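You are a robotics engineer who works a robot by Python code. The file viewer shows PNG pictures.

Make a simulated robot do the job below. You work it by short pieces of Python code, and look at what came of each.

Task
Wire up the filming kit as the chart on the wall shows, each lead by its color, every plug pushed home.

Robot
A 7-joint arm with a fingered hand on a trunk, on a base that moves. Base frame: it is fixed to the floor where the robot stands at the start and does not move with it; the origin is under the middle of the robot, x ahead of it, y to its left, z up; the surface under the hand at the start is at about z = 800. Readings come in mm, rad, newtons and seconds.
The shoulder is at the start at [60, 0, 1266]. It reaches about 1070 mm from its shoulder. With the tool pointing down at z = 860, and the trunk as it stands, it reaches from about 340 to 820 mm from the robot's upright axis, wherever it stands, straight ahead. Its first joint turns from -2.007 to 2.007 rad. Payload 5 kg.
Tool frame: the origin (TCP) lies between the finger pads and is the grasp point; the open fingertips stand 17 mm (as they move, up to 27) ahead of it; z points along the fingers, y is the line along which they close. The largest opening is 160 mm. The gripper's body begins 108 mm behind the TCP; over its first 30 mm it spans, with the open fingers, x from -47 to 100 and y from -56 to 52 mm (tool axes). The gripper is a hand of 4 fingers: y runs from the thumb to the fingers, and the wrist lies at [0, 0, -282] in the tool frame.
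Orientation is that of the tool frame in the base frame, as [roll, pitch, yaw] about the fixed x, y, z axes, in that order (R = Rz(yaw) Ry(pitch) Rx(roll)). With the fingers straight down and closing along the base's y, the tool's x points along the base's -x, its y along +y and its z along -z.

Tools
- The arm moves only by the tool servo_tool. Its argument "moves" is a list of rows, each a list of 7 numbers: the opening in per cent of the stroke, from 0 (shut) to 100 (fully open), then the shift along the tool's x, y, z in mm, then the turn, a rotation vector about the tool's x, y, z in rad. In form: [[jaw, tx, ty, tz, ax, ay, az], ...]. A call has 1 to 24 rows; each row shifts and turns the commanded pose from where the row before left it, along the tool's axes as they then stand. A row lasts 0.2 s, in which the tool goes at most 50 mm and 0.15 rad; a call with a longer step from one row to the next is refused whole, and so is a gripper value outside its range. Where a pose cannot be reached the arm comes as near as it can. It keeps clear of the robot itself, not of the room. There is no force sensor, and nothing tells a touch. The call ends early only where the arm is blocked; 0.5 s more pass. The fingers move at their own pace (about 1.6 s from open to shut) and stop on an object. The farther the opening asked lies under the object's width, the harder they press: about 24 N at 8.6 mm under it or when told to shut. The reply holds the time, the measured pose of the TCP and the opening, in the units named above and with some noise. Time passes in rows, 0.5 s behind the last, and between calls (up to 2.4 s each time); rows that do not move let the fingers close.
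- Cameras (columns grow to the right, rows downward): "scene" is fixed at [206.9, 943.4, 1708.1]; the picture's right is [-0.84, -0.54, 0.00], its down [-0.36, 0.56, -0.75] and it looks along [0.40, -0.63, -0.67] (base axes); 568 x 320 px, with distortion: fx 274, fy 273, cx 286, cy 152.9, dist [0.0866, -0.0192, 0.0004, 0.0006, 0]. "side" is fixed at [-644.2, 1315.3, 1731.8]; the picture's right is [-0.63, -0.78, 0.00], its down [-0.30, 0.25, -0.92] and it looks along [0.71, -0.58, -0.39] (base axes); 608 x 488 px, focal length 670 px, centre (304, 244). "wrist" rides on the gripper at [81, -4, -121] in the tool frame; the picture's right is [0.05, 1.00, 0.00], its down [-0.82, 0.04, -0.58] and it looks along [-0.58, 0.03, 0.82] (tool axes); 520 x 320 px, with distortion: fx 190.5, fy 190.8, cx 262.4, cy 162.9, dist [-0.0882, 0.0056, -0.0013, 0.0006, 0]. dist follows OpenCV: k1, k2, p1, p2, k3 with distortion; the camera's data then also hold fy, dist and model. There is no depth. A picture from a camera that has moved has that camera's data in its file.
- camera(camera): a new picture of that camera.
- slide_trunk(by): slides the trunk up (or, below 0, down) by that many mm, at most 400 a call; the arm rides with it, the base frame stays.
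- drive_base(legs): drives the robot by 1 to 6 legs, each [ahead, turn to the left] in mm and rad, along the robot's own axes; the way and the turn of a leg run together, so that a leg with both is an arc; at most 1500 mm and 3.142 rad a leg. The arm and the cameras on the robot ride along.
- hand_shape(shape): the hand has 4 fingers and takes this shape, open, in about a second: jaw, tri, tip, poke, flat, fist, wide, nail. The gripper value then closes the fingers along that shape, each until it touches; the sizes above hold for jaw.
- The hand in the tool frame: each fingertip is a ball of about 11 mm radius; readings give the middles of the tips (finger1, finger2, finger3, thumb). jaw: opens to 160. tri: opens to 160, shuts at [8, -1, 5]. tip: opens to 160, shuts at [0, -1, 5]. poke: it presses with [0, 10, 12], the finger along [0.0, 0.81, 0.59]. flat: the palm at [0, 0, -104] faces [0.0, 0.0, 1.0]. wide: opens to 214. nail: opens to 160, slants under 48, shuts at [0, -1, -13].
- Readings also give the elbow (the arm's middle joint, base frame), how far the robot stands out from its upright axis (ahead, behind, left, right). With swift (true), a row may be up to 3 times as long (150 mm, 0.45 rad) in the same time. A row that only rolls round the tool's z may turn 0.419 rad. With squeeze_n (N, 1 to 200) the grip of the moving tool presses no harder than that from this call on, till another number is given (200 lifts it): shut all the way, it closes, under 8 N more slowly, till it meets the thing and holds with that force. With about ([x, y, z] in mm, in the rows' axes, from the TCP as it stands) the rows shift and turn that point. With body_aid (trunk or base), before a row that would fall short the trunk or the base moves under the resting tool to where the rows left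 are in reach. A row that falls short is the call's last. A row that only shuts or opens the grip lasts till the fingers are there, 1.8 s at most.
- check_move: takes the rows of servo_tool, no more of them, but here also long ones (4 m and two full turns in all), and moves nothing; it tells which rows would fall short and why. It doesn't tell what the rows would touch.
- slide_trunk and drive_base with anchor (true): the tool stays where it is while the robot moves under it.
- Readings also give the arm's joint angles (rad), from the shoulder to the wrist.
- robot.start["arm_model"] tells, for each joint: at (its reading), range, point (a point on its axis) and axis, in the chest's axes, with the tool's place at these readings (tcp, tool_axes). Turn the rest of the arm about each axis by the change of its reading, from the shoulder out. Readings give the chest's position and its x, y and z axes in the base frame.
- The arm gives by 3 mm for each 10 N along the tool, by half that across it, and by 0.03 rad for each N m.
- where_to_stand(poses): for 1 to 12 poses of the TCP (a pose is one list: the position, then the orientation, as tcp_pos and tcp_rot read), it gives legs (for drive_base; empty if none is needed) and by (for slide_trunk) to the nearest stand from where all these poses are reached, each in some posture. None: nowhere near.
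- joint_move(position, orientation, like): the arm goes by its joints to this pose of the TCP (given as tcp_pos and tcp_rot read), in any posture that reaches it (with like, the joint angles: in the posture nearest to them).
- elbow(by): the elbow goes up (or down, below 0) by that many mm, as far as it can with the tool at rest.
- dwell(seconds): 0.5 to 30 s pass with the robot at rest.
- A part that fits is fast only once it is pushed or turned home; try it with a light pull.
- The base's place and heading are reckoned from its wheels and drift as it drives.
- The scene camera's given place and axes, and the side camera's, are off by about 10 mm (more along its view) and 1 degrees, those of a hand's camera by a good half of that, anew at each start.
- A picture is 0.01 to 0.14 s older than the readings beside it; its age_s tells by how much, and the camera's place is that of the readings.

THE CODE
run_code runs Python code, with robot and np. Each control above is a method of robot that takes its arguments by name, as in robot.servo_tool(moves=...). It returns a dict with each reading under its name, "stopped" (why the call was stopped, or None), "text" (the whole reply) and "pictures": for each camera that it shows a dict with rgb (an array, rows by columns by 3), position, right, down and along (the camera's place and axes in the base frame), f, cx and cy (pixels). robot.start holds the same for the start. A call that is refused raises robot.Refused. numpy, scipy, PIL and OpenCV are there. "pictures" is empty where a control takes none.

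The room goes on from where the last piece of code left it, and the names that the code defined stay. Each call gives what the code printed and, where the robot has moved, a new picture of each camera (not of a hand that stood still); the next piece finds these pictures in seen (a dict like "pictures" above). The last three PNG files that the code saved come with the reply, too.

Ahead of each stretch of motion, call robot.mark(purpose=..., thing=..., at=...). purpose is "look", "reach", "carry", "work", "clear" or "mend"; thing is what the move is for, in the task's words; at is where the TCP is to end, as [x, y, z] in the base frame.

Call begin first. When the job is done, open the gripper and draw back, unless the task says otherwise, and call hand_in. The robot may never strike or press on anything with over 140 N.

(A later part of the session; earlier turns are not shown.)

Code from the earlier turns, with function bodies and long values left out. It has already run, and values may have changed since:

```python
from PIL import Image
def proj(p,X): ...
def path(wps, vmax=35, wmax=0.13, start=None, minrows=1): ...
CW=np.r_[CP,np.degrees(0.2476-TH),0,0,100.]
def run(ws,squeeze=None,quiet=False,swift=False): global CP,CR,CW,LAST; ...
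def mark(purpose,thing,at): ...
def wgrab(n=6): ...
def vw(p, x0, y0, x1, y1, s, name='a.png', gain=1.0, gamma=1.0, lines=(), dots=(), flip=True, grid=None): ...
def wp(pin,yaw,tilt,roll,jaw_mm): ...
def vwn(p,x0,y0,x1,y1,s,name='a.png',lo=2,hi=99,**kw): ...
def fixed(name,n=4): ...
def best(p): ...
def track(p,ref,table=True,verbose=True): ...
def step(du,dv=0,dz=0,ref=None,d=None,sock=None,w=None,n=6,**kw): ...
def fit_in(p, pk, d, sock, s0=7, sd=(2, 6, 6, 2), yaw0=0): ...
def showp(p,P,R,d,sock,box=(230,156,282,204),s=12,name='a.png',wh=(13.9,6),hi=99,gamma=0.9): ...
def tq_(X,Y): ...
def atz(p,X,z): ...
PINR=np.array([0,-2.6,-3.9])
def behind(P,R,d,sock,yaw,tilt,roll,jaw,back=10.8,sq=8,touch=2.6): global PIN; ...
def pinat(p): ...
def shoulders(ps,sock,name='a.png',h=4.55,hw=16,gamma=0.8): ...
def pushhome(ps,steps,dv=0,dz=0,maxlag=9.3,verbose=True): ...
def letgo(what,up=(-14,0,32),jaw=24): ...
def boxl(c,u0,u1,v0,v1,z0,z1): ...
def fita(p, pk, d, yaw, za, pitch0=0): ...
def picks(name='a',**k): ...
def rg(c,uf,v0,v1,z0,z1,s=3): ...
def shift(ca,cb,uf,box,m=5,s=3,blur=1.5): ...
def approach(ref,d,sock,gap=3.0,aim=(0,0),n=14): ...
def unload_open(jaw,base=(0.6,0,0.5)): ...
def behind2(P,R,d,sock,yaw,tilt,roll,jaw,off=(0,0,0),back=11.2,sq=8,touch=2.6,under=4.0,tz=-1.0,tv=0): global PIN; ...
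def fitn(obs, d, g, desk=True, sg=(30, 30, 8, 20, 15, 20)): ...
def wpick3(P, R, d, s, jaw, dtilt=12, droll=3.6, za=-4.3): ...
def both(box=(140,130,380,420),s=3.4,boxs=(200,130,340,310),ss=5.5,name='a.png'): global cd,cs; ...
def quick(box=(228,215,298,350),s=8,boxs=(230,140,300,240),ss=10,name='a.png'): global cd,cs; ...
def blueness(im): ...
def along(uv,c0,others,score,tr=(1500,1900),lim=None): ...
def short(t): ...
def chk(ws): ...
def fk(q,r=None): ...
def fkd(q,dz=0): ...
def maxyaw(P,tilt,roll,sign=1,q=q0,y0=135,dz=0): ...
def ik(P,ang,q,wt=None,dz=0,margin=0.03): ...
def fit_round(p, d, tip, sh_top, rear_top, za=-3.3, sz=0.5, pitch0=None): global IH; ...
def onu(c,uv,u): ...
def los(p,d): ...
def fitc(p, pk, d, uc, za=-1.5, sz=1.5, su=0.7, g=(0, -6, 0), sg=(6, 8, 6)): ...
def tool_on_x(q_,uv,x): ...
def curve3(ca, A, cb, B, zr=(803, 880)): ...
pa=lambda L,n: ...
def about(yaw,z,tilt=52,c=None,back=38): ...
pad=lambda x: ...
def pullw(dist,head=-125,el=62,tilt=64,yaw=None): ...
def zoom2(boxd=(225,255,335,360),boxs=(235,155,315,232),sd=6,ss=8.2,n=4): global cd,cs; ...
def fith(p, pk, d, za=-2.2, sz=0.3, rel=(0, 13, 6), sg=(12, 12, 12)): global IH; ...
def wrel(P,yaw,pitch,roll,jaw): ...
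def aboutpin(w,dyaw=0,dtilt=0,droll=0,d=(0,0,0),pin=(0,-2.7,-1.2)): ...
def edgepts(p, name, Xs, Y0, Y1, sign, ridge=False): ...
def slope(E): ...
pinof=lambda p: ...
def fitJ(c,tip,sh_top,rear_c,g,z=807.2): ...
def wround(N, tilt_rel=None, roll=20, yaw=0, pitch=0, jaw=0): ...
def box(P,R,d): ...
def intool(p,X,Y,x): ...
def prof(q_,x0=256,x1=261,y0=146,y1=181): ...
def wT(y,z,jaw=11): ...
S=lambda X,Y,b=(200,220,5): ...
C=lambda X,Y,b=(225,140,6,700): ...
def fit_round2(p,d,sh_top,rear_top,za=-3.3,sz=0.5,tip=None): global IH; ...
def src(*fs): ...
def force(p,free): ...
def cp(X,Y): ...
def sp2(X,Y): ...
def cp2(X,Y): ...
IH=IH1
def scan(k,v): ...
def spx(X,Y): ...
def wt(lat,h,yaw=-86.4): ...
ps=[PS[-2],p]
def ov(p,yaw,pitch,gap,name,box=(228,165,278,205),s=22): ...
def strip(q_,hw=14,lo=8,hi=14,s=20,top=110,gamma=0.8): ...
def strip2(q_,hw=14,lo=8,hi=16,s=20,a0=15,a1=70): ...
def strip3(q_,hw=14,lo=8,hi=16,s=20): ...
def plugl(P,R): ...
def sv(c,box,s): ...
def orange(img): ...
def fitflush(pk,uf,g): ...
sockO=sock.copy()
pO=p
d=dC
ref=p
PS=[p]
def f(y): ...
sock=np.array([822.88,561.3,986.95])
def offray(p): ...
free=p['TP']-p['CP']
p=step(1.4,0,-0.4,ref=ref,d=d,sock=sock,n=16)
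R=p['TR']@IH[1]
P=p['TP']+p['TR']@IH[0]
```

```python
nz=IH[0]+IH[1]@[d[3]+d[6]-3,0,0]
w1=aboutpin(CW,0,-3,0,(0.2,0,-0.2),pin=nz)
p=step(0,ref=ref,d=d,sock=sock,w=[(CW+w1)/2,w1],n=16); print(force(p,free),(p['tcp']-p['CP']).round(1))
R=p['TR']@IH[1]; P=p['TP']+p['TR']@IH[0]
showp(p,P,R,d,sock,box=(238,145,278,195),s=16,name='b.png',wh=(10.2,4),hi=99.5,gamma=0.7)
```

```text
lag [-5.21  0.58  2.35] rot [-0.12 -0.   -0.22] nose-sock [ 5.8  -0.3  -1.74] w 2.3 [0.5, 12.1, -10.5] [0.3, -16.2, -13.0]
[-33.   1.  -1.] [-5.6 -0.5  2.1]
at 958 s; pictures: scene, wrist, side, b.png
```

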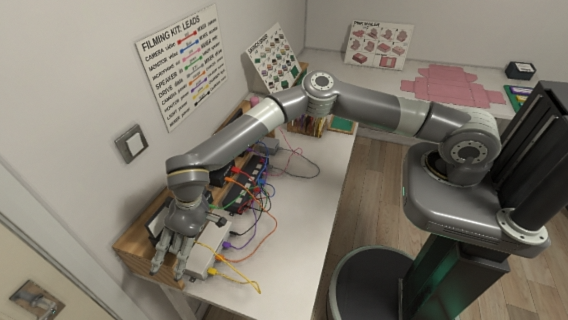

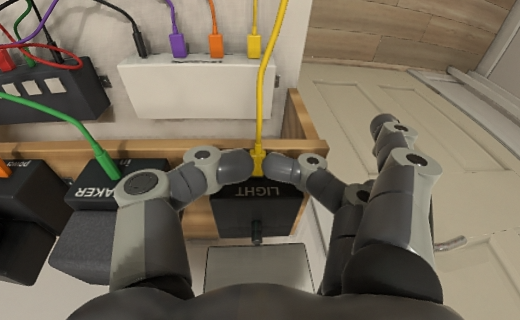

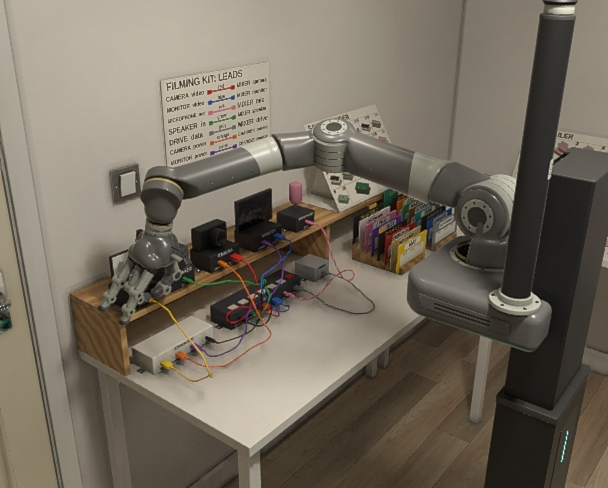

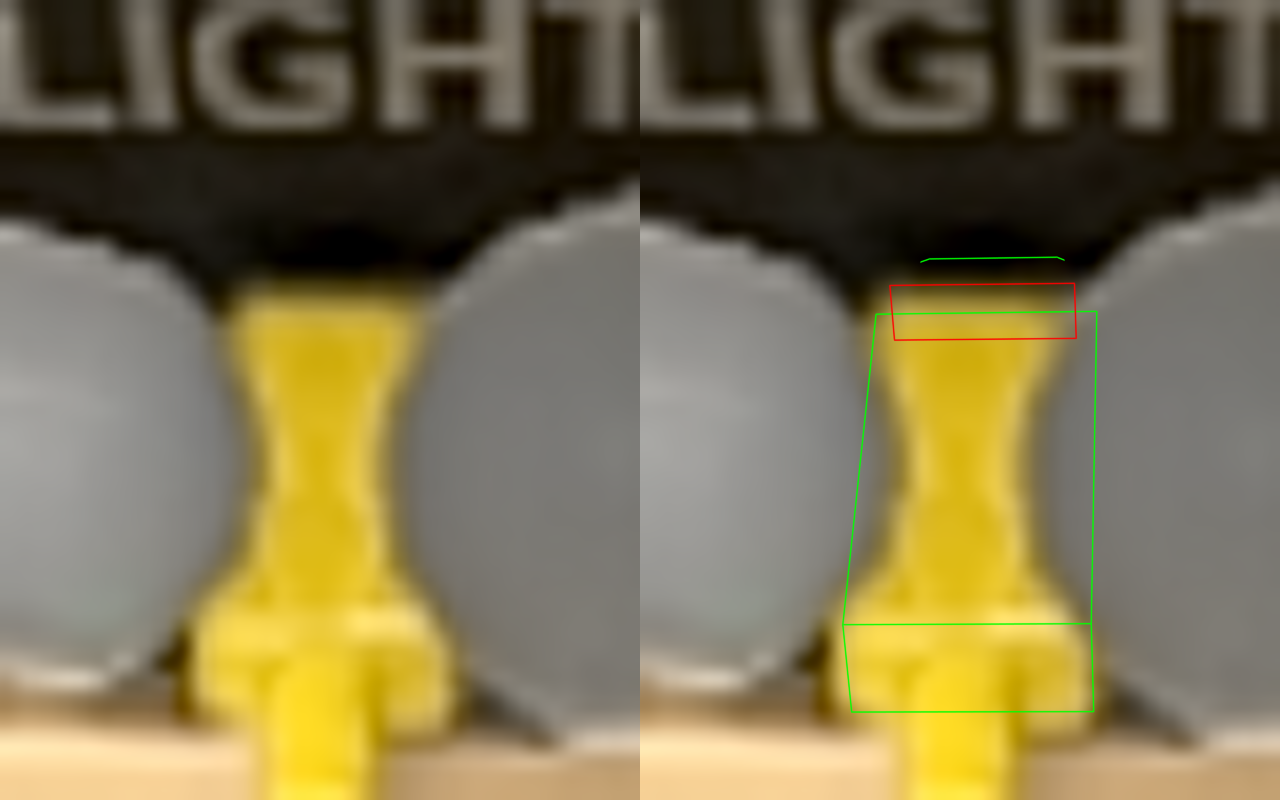

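```python
p=step(1.3,0,-0.2,ref=ref,d=d,sock=sock,n=16); print(force(p,free),(p['tcp']-p['CP']).round(1))
R=p['TR']@IH[1]; P=p['TP']+p['TR']@IH[0]
showp(p,P,R,d,sock,box=(238,145,278,195),s=16,name='b.png',wh=(10.2,4),hi=99.5,gamma=0.7)
```

```text
lag [-1.63  0.38  2.02] rot [-0.2  -0.09 -0.19] nose-sock [10.69 -0.48 -2.22] w 2.1 [0.5, 12.1, -10.5] [0.3, -16.2, -13.0]
[-10.  -0.   0.] [-4.2  0.6  2.3]
at 960 s; pictures: scene, wrist, side, b.png
```

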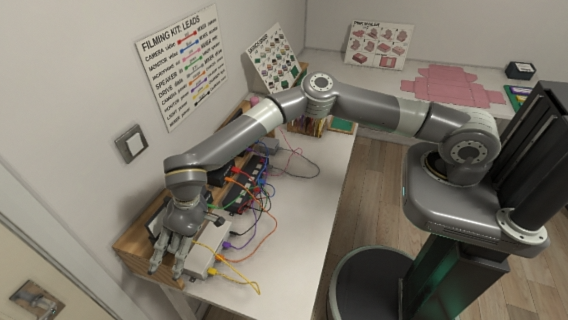

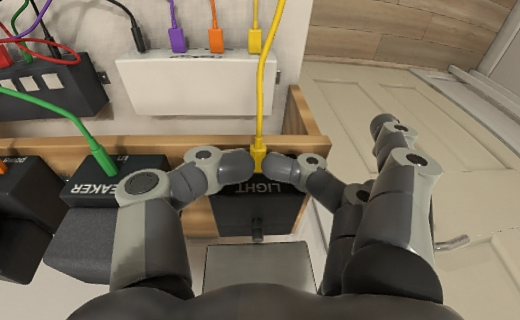

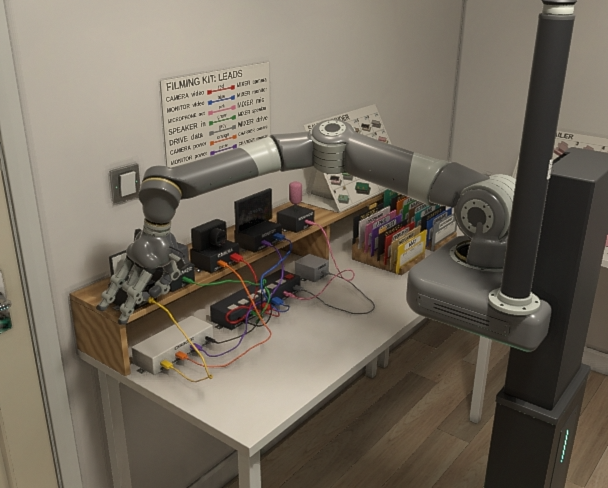

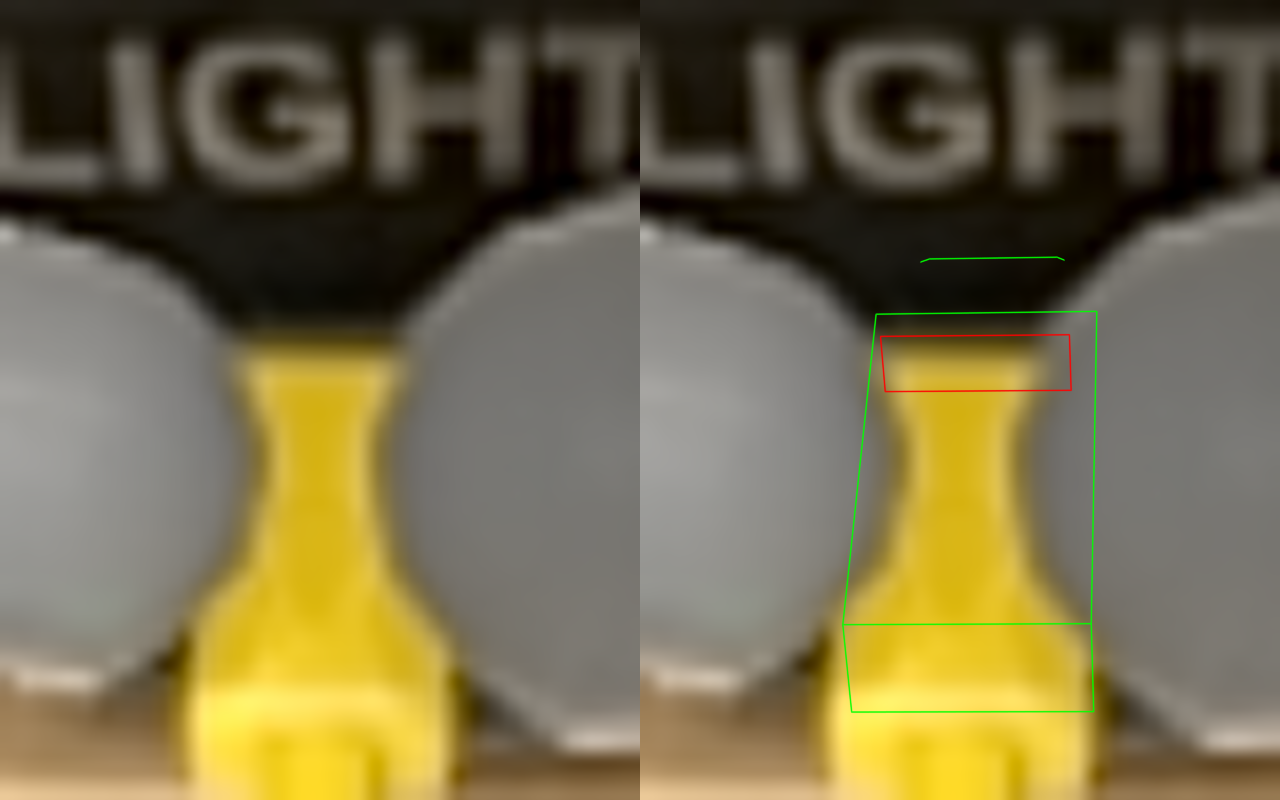

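```python
L=[PS[1],PS[-9],PS[-6],PS[-4],PS[-3],PS[-2],PS[-1]]
ims=[strip(x,hw=12,lo=8,hi=16,s=16,top=130) for x in L]
sk=sock.copy(); sock=sockO; ims.append(strip(pO,hw=12,lo=8,hi=16,s=16,top=130)); sock=sk
Image.fromarray(np.vstack([np.hstack(ims[:4]),np.hstack(ims[4:])])).save('a.png')
cd=fixed('side',8); vw(cd,115,275,175,320,18,'b.png',flip=False,gamma=0.7,dots=[(proj(cd,np.array([sock,sock-[24.8,0,0]])),(0,255,0))]);
vwn(p,228,125,288,195,14,'c.png',hi=99.5,gamma=0.8)
```

```text
at 960 s; pictures: a.png, b.png, c.png
```

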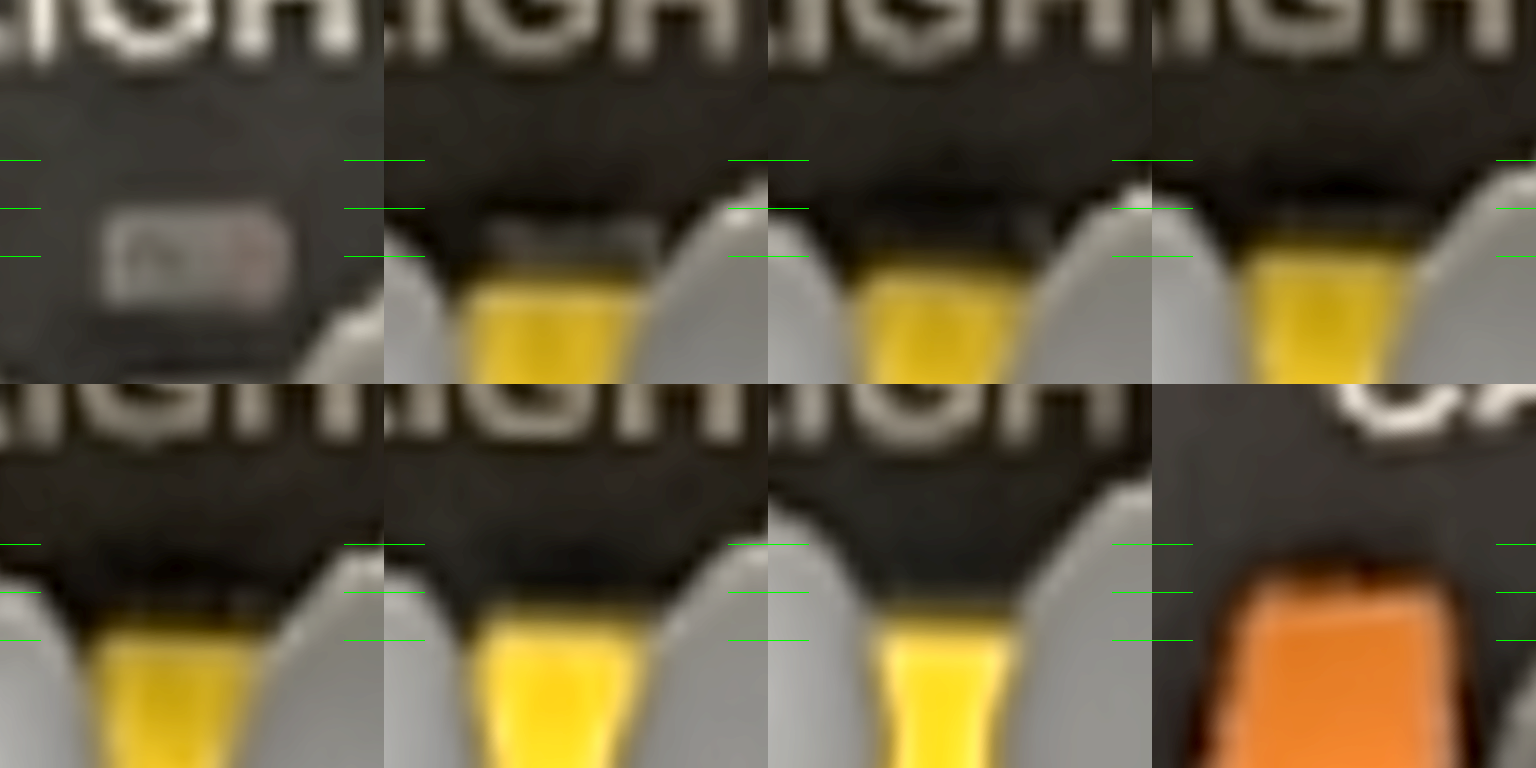

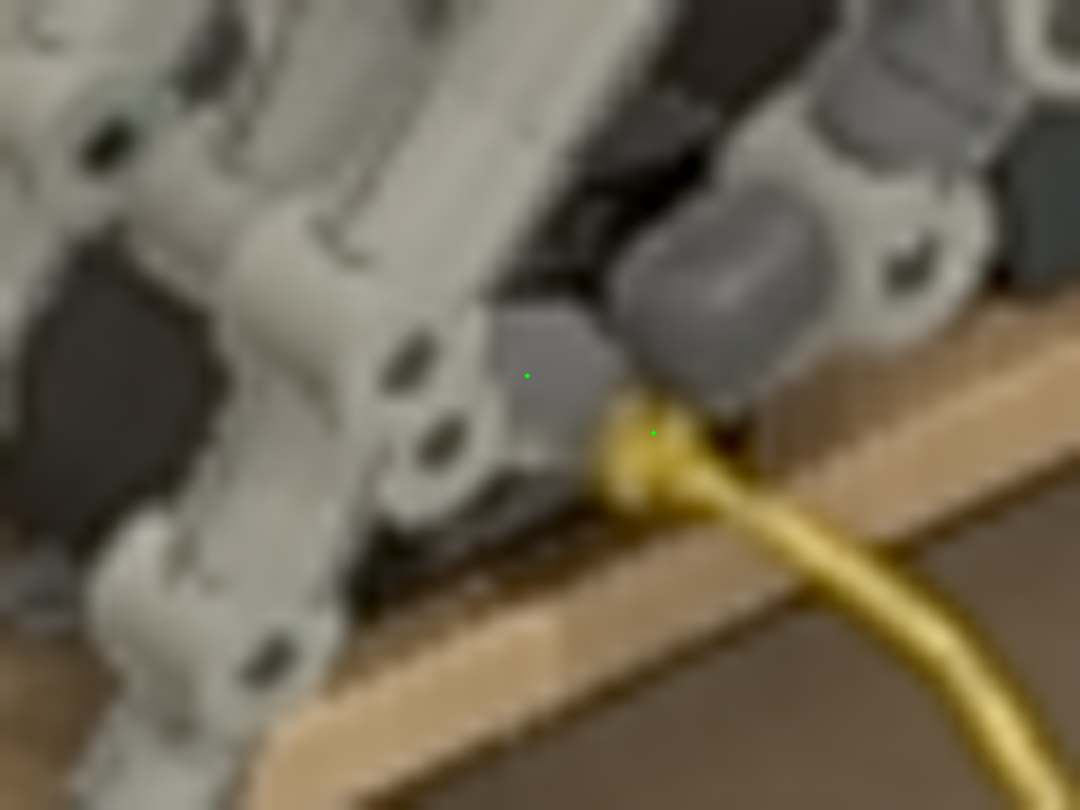

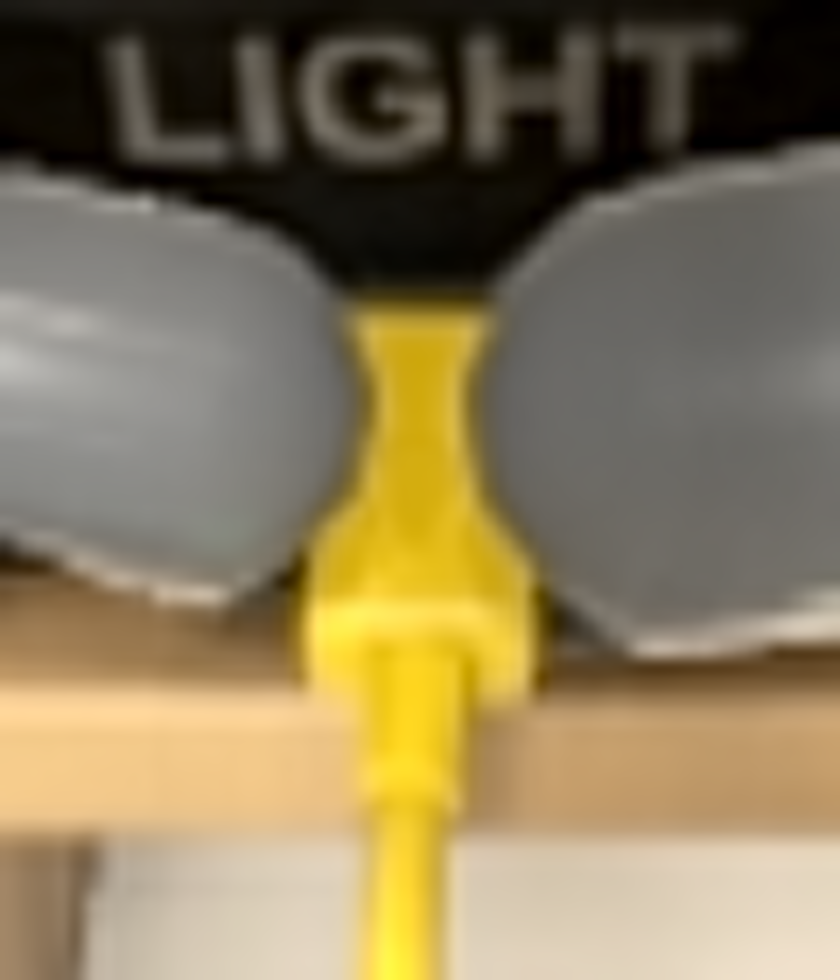

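```python
PIN=PINR.copy()
lag=p['TP']-p['CP']-free
w0=CW+np.r_[lag[0]*0.6,0,0,0,0,0,0]; w1=w0.copy(); w1[6]=18/1.6
off=np.array([0,0.3,1.5])
wb=wp(np.array([sock[0]+0.7-2.6-24.8-12.5,sock[1],sock[2]-0.5-4.5])-off,0,19,8,16)
print(w1.round(1),wb.round(1))
run([w0,w1],squeeze=200,quiet=True)
run(path([wb],vmax=8,wmax=0.06),quiet=True)
p=wgrab(16); track(p,ref); PS.append(p); print(pinat(p),p['tips'])
vwn(p,232,135,282,200,16,'a.png',hi=99,gamma=0.9)
```

```text
[806.6 562.8 983.1   0.3  10.2   5.   11.2] [784.9 564.1 977.2   0.   19.    8.   10. ]
track [-0.55 -0.58  2.7 ] [0.21 0.19 0.08] sd [0.21 0.08 0.12] n 31 6 res 0.15
[783.15 560.41 983.14] [[ 29.9 123.4 -14.6]
 [ -0.6  17.8 -11.8]
 [-29.9 121.7 -12.4]
 [ -0.6 -21.1 -13.5]]
at 963 s; pictures: scene, wrist, side, a.png
```

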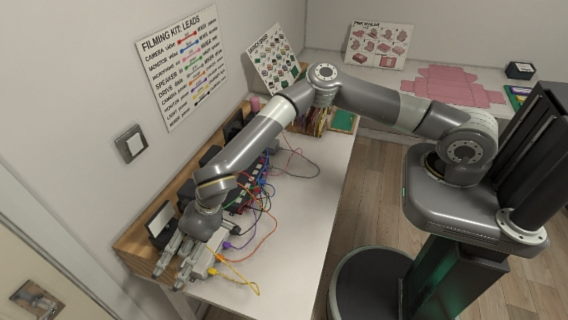

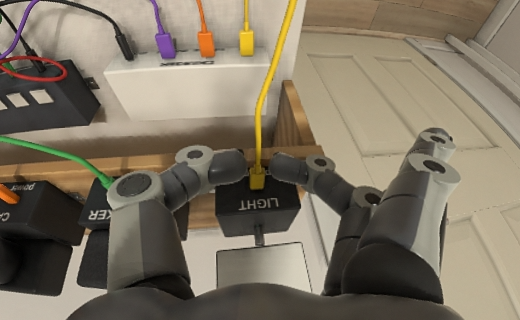

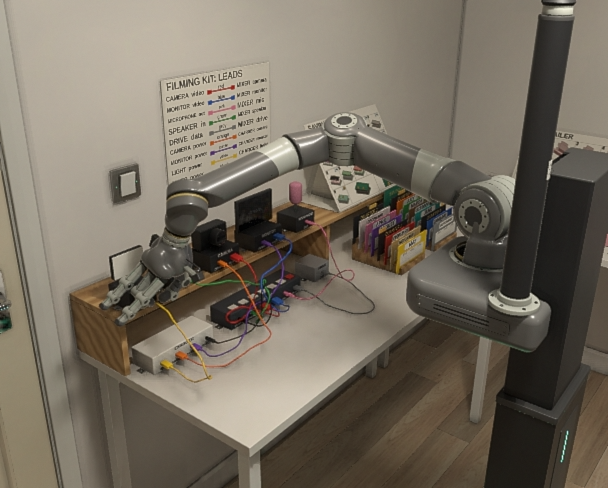

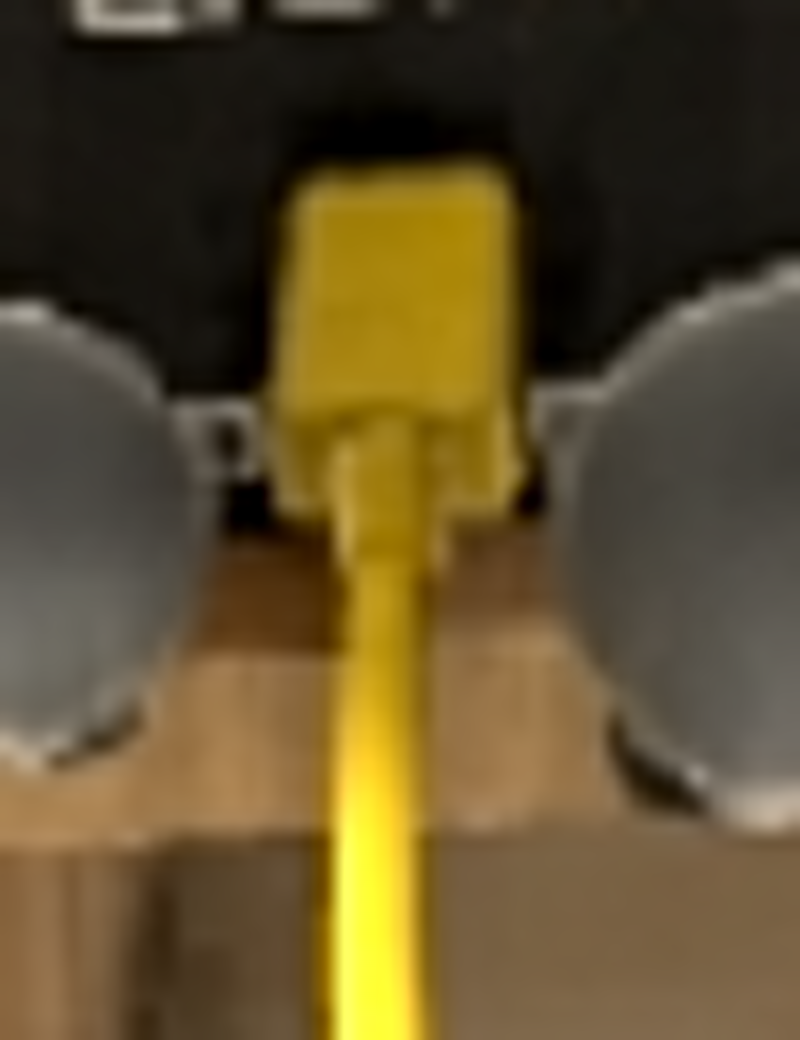

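```python
pk=picks('a',flt=(296,178),frt=(507,165),rlt=(277,418),rrt=(513,403),rlb=(280,520),rrb=(518,508))
c=best(p)
for s0,sd in ((2.6,3),(0.3,0.3),(2.6,0.3)): P,R=fit_in(p,pk,d,sock,s0=s0,sd=(sd,6,6,3))
P,R=fit_in(p,pk,d,sock,s0=2.6,sd=(1,6,6,3))
showp(p,P,R,d,sock,box=(232,155,282,200),s=14,name='b.png',wh=(10.2,4))
ims=[strip(p,hw=12,lo=16,hi=16,s=16,top=130)]
sk=sock.copy(); sock=sockO; ims.append(strip(pO,hw=12,lo=16,hi=16,s=16,top=130)); ims.append(strip(ps[6],hw=12,lo=16,hi=16,s=16,top=130)); sock=sk
Image.fromarray(np.hstack(ims)).save('c.png')
print(pinat(p), (sock-c['position'])/(sock-c['position'])[0])
```

```text
gap 2.1 yaw 0.6 pitch 2.4 roll 1.6 [-0.09  0.15  0.32] cost 4.3 rear [796.  560.9 986. ]
gap 0.6 yaw 0.5 pitch 3.5 roll 1.5 [-0.02 -0.43  0.44] cost 6.6 rear [797.6 561.1 985. ]
gap 2.5 yaw 0.6 pitch 2.1 roll 1.6 [-0.11  0.3   0.29] cost 4.5 rear [795.6 560.9 986.3]
gap 2.3 yaw 0.6 pitch 2.3 roll 1.6 [-0.1   0.21  0.31] cost 4.4 rear [795.9 560.9 986.1]
[783.15 560.41 983.14] [ 1.     0.084 -0.534]
at 963 s; pictures: b.png, c.png
```

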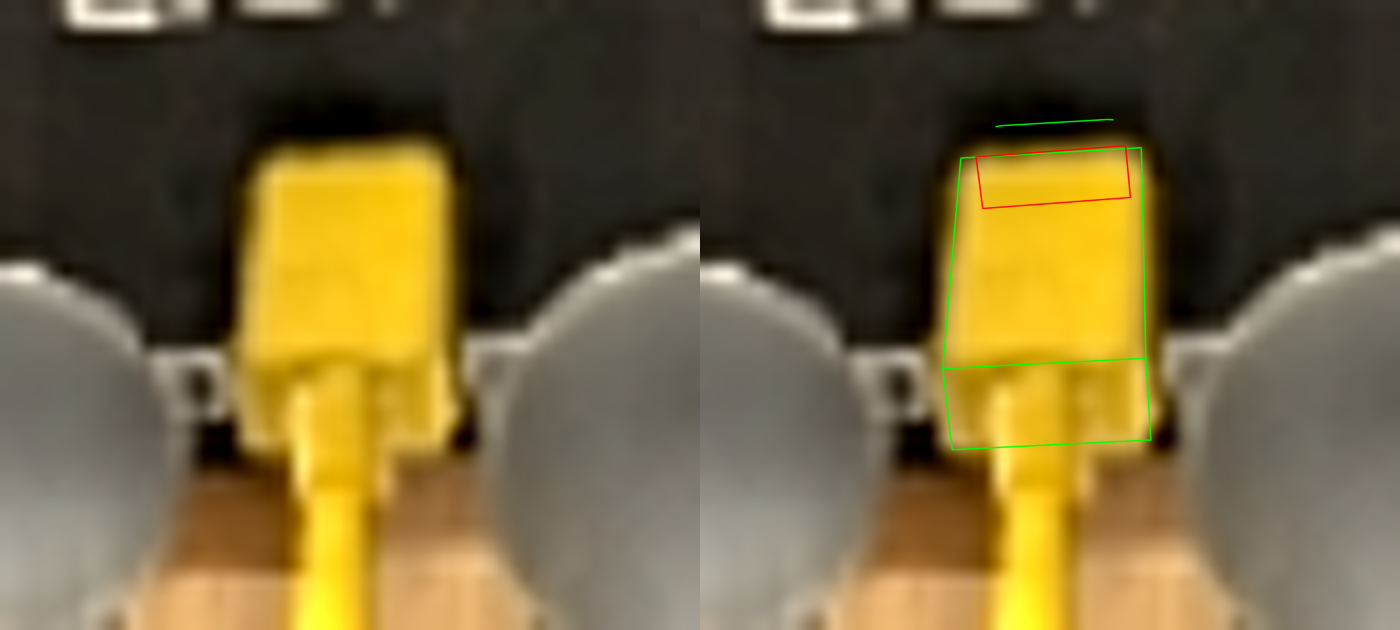

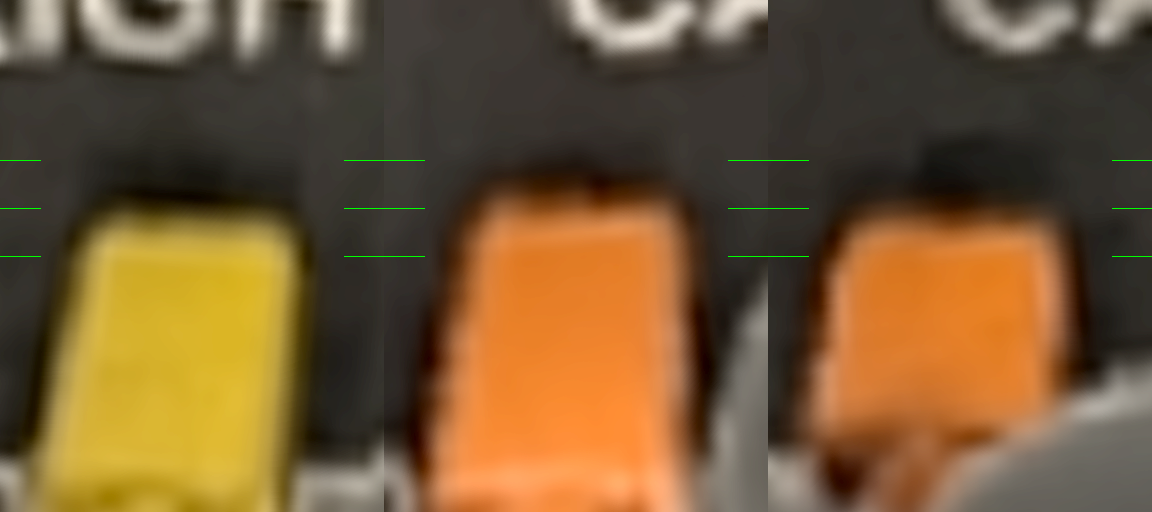

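```python
free=p['TP']-p['CP']
w1=CW+[1.0,0,0.4,0,0,0,0]; w2=w1.copy(); w2[6]=0
mark('work','yellow plug',w2+[3.5,0,0,0,0,0,0])
run([w1,w2],squeeze=8,quiet=True)
ps=[p]
pushhome(ps,[2.5],dz=0.3); p=ps[-1]; print(force(p,free),p['tips'])
vwn(p,232,135,282,200,14,'a.png',hi=99,gamma=0.9)
Image.fromarray(np.hstack([strip(x,hw=12,lo=16,hi=16,s=16,top=130) for x in ps[-3:]])).save('c.png')
```

```text
pin [785.04 560.53 983.68] lag [-2.2 -0.5  2.5] raw [-1.8 -0.2  1.9] rot [0.13 0.41 0.11]
[-10.   1.  -2.] [[ 29.5 104.6   0.6]
 [  1.    8.   -9.6]
 [-30.2 105.5   0.2]
 [  0.4 -13.4 -13.2]]
at 965 s; pictures: scene, wrist, side, a.png, c.png
```

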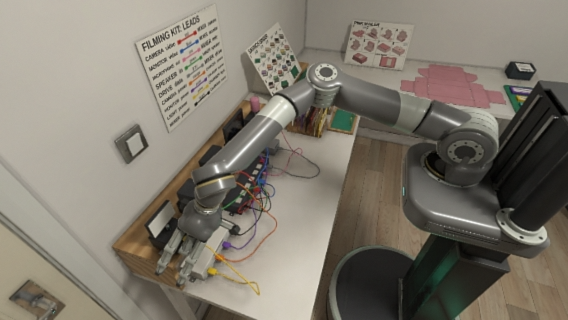

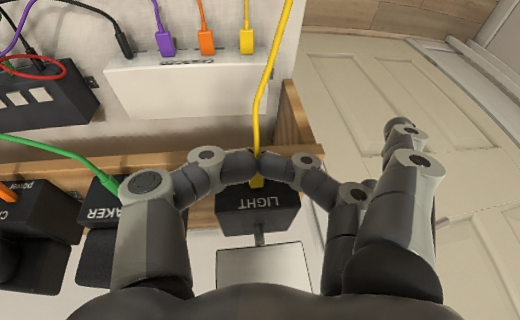

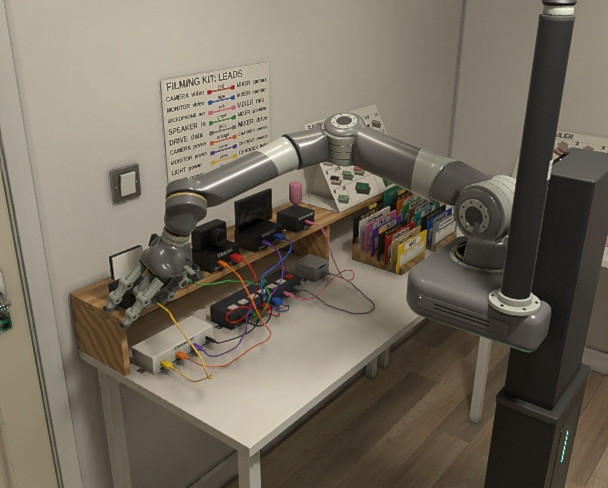

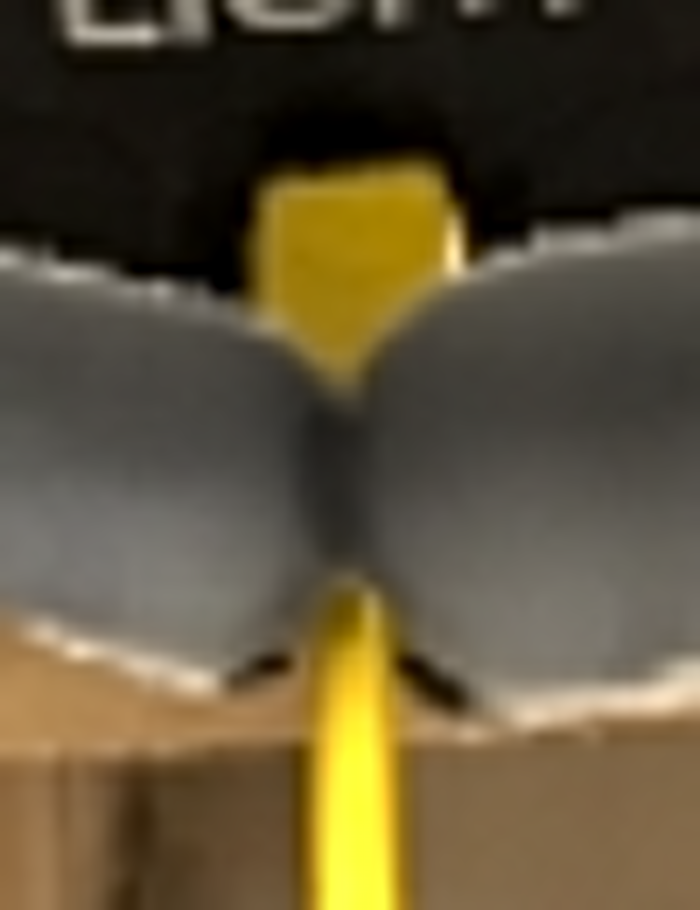

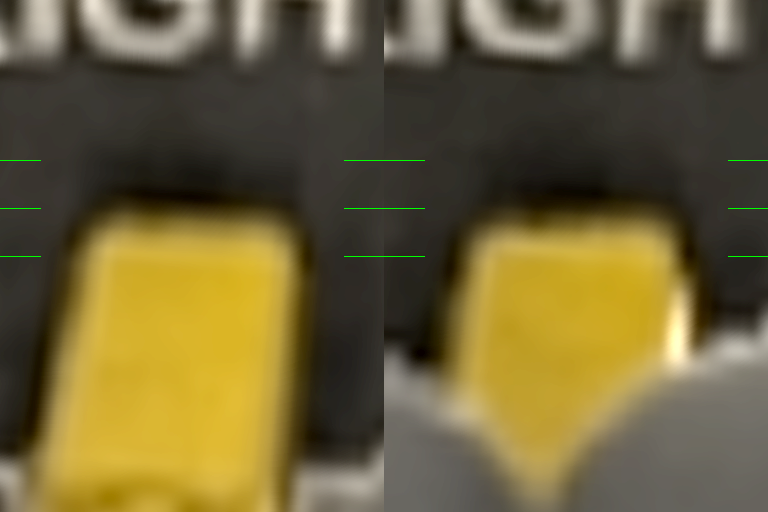

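```python
pushhome(ps,[2.6,2.0],dz=-0.3); p=ps[-1]; print(force(p,free),p['tips'])
Image.fromarray(np.hstack([strip(x,hw=12,lo=16,hi=16,s=16,top=130) for x in ps[-4:]])).save('c.png')
```

```text
pin [786.37 561.14 982.84] lag [-3.4  0.1  2. ] raw [-3.6 -0.6  1.5] rot [0.12 0.38 0.08]
pin [787.82 561.68 982.15] lag [-4.   0.7  1.3] raw [-4.1  0.7  0.3] rot [0.11 0.41 0.1 ]
[-23.   8.  -8.] [[ 29.2  94.6   4.1]
 [  0.1   8.6 -11. ]
 [-29.5  94.5   4.5]
 [  0.4 -13.4 -13.2]]
at 967 s; pictures: scene, wrist, side, c.png
```

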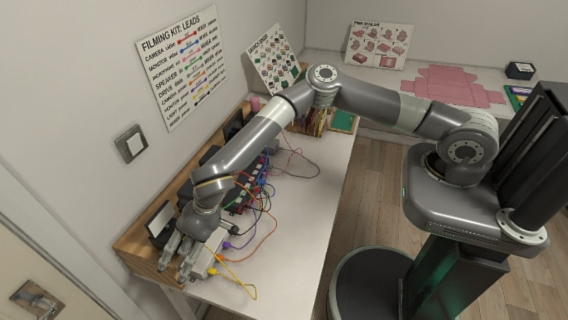

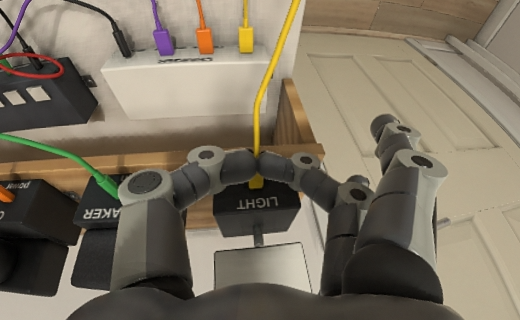

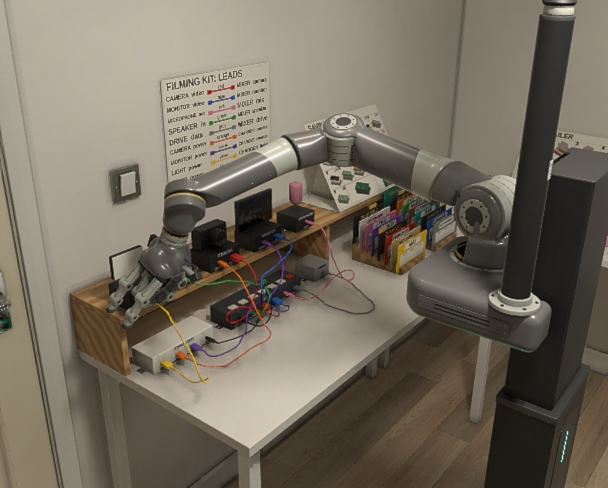

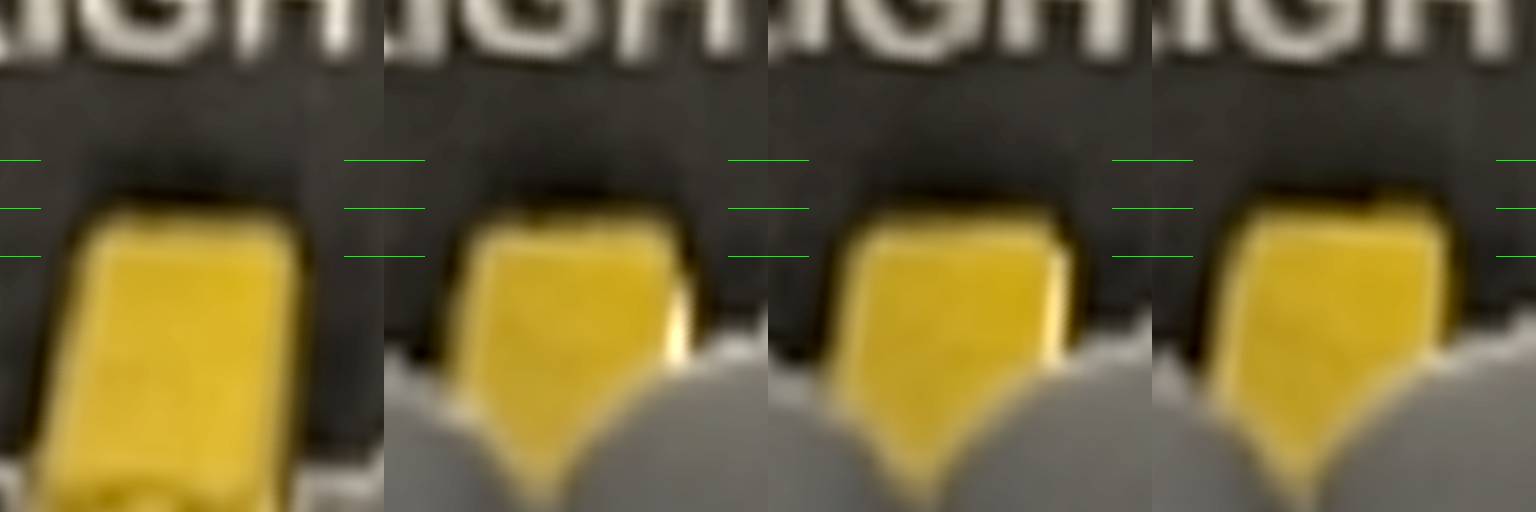

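```python
pushhome(ps,[2.2],dv=0.5,dz=-0.8); p=ps[-1]; print(force(p,free),p['tips'])
Image.fromarray(np.hstack([strip(x,hw=12,lo=16,hi=16,s=16,top=130) for x in ps[-4:]])).save('c.png')
```

```text
pin [788.83 562.09 981.84] lag [-5.2  0.6  1.8] raw [-5.   0.3  1.2] rot [0.13 0.41 0.11]
[-30.   8.  -8.] [[ 29.2  94.6   4.1]
 [  0.1   8.6 -11. ]
 [-29.5  94.5   4.5]
 [  0.4 -13.4 -13.2]]
at 967 s; pictures: scene, wrist, side, c.png
```

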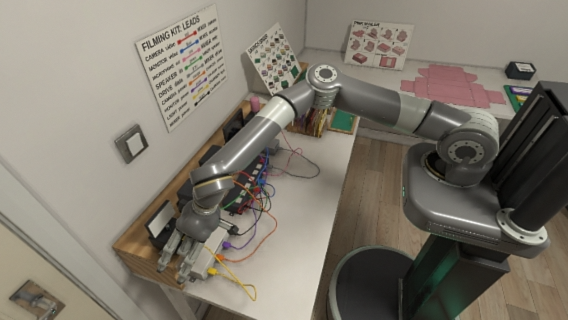

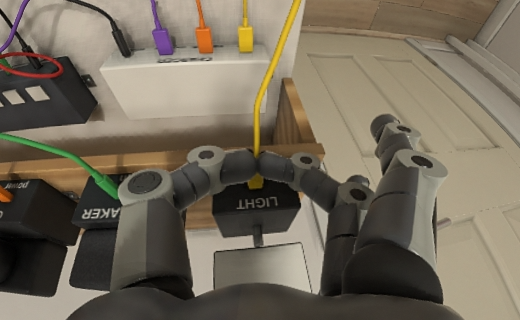

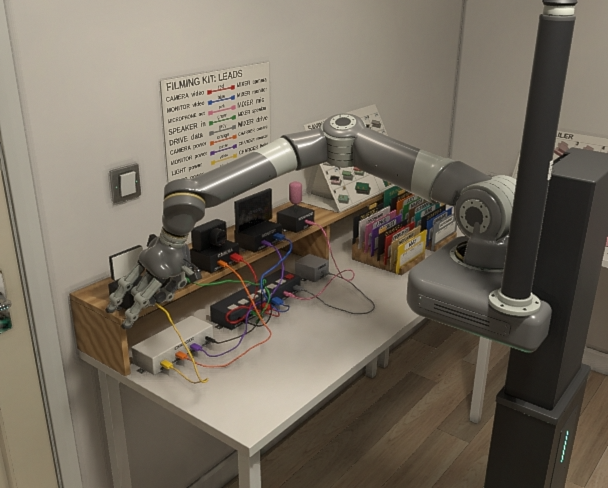

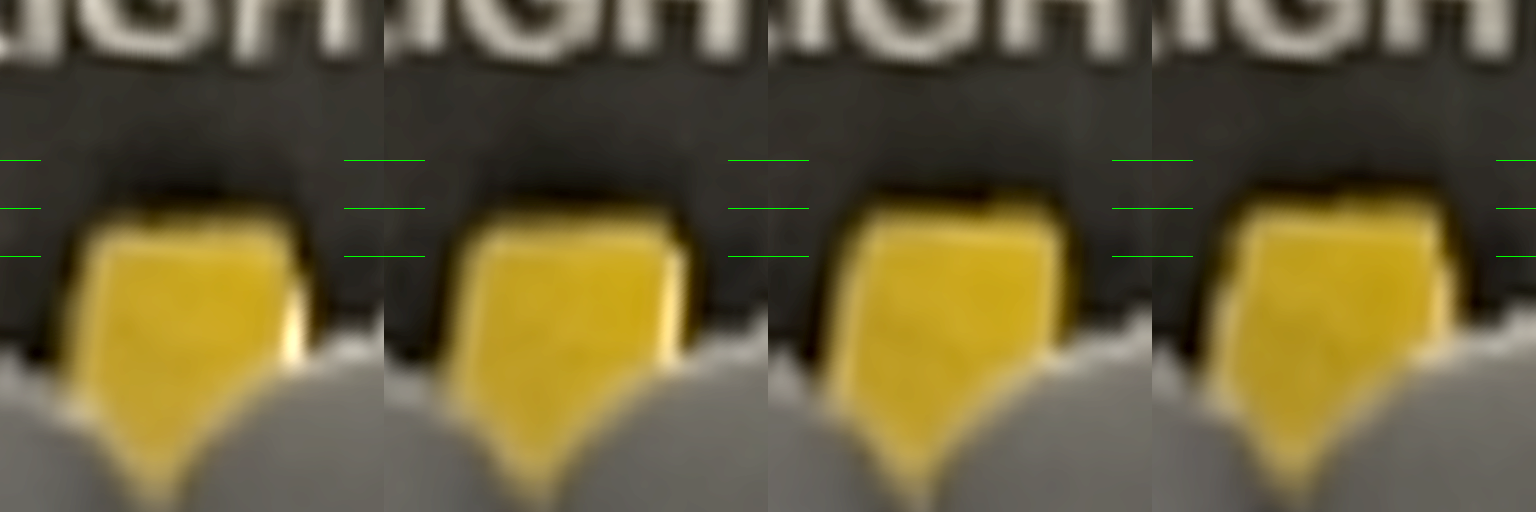

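```python
pushhome(ps,[2.2],dv=0.5,dz=-0.7); p=ps[-1]; print(force(p,free),p['tips'])
Image.fromarray(np.hstack([strip(x,hw=12,lo=16,hi=16,s=16,top=130) for x in ps[-4:]])).save('c.png')
```

```text
pin [789.49 562.65 981.09] lag [-6.7  0.7  1.7] raw [-6.9 -0.   1.3] rot [0.15 0.53 0.11]
[-40.   9.  -9.] [[ 29.2  94.6   4.1]
 [  0.1   8.6 -11. ]
 [-29.5  94.5   4.5]
 [  0.4 -13.4 -13.2]]
at 968 s; pictures: scene, wrist, side, c.png
```

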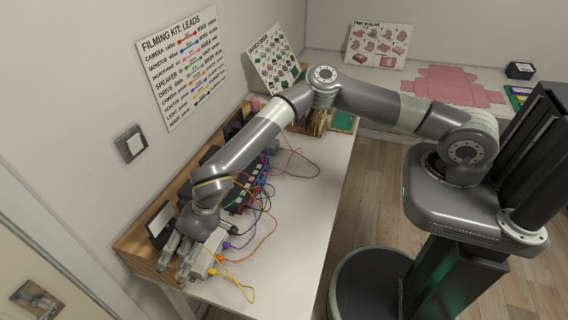

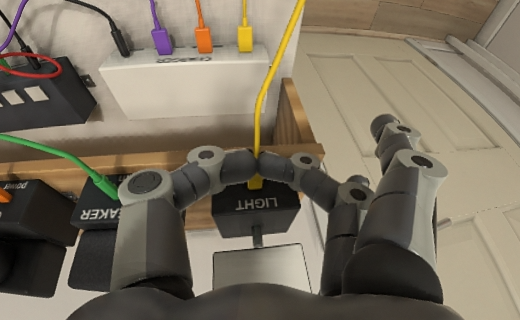

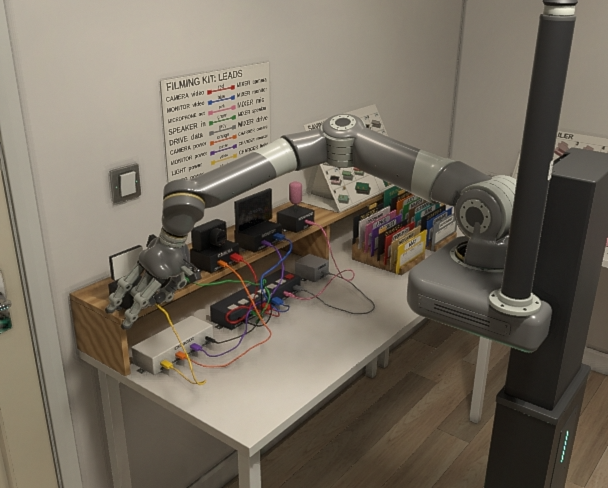

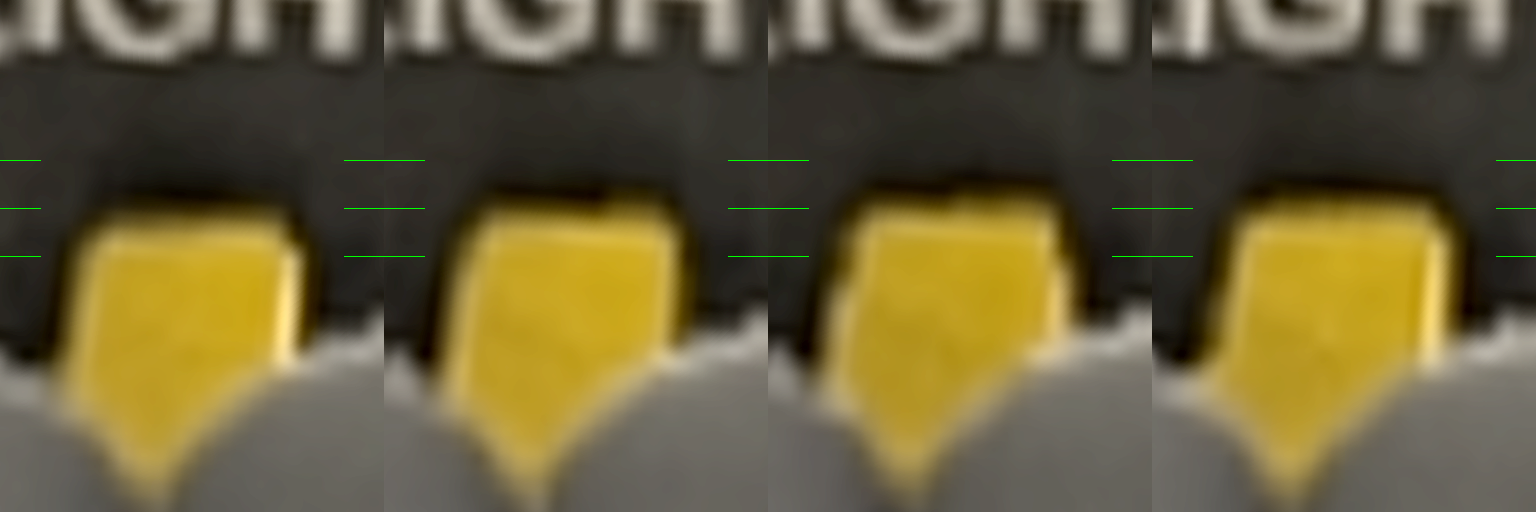

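```python
w0=CW.copy()
run([w0+[-3.5,-0.3,0.6,0,0,0,0],w0+[-7.0,-0.6,1.2,0,0,0,0],w0+[-8.8,-0.7,1.5,0,0,0,0]],quiet=True)
p=wgrab(12); track(p,ref); PS.append(p); ps.append(p); print(pinat(p),force(p,free),(p['tcp']-p['CP']).round(1),p['tips'])
Image.fromarray(np.hstack([strip(x,hw=12,lo=16,hi=16,s=16,top=130) for x in (ps[0],ps[-3],ps[-2],ps[-1])])).save('c.png')
```

```text
track [-0.06 -0.43  2.08] [0.22 0.27 0.17] sd [0.19 0.07 0.11] n 33 14 res 0.13
[787.34 560.86 982.93] [ 2.  1. -2.] [ 0.4 -0.9  1.4] [[ 29.6 106.8  -0.9]
 [  0.1   8.6 -11. ]
 [-30.  107.6  -1.1]
 [  0.4 -13.4 -13.2]]
at 970 s; pictures: scene, wrist, side, c.png
```

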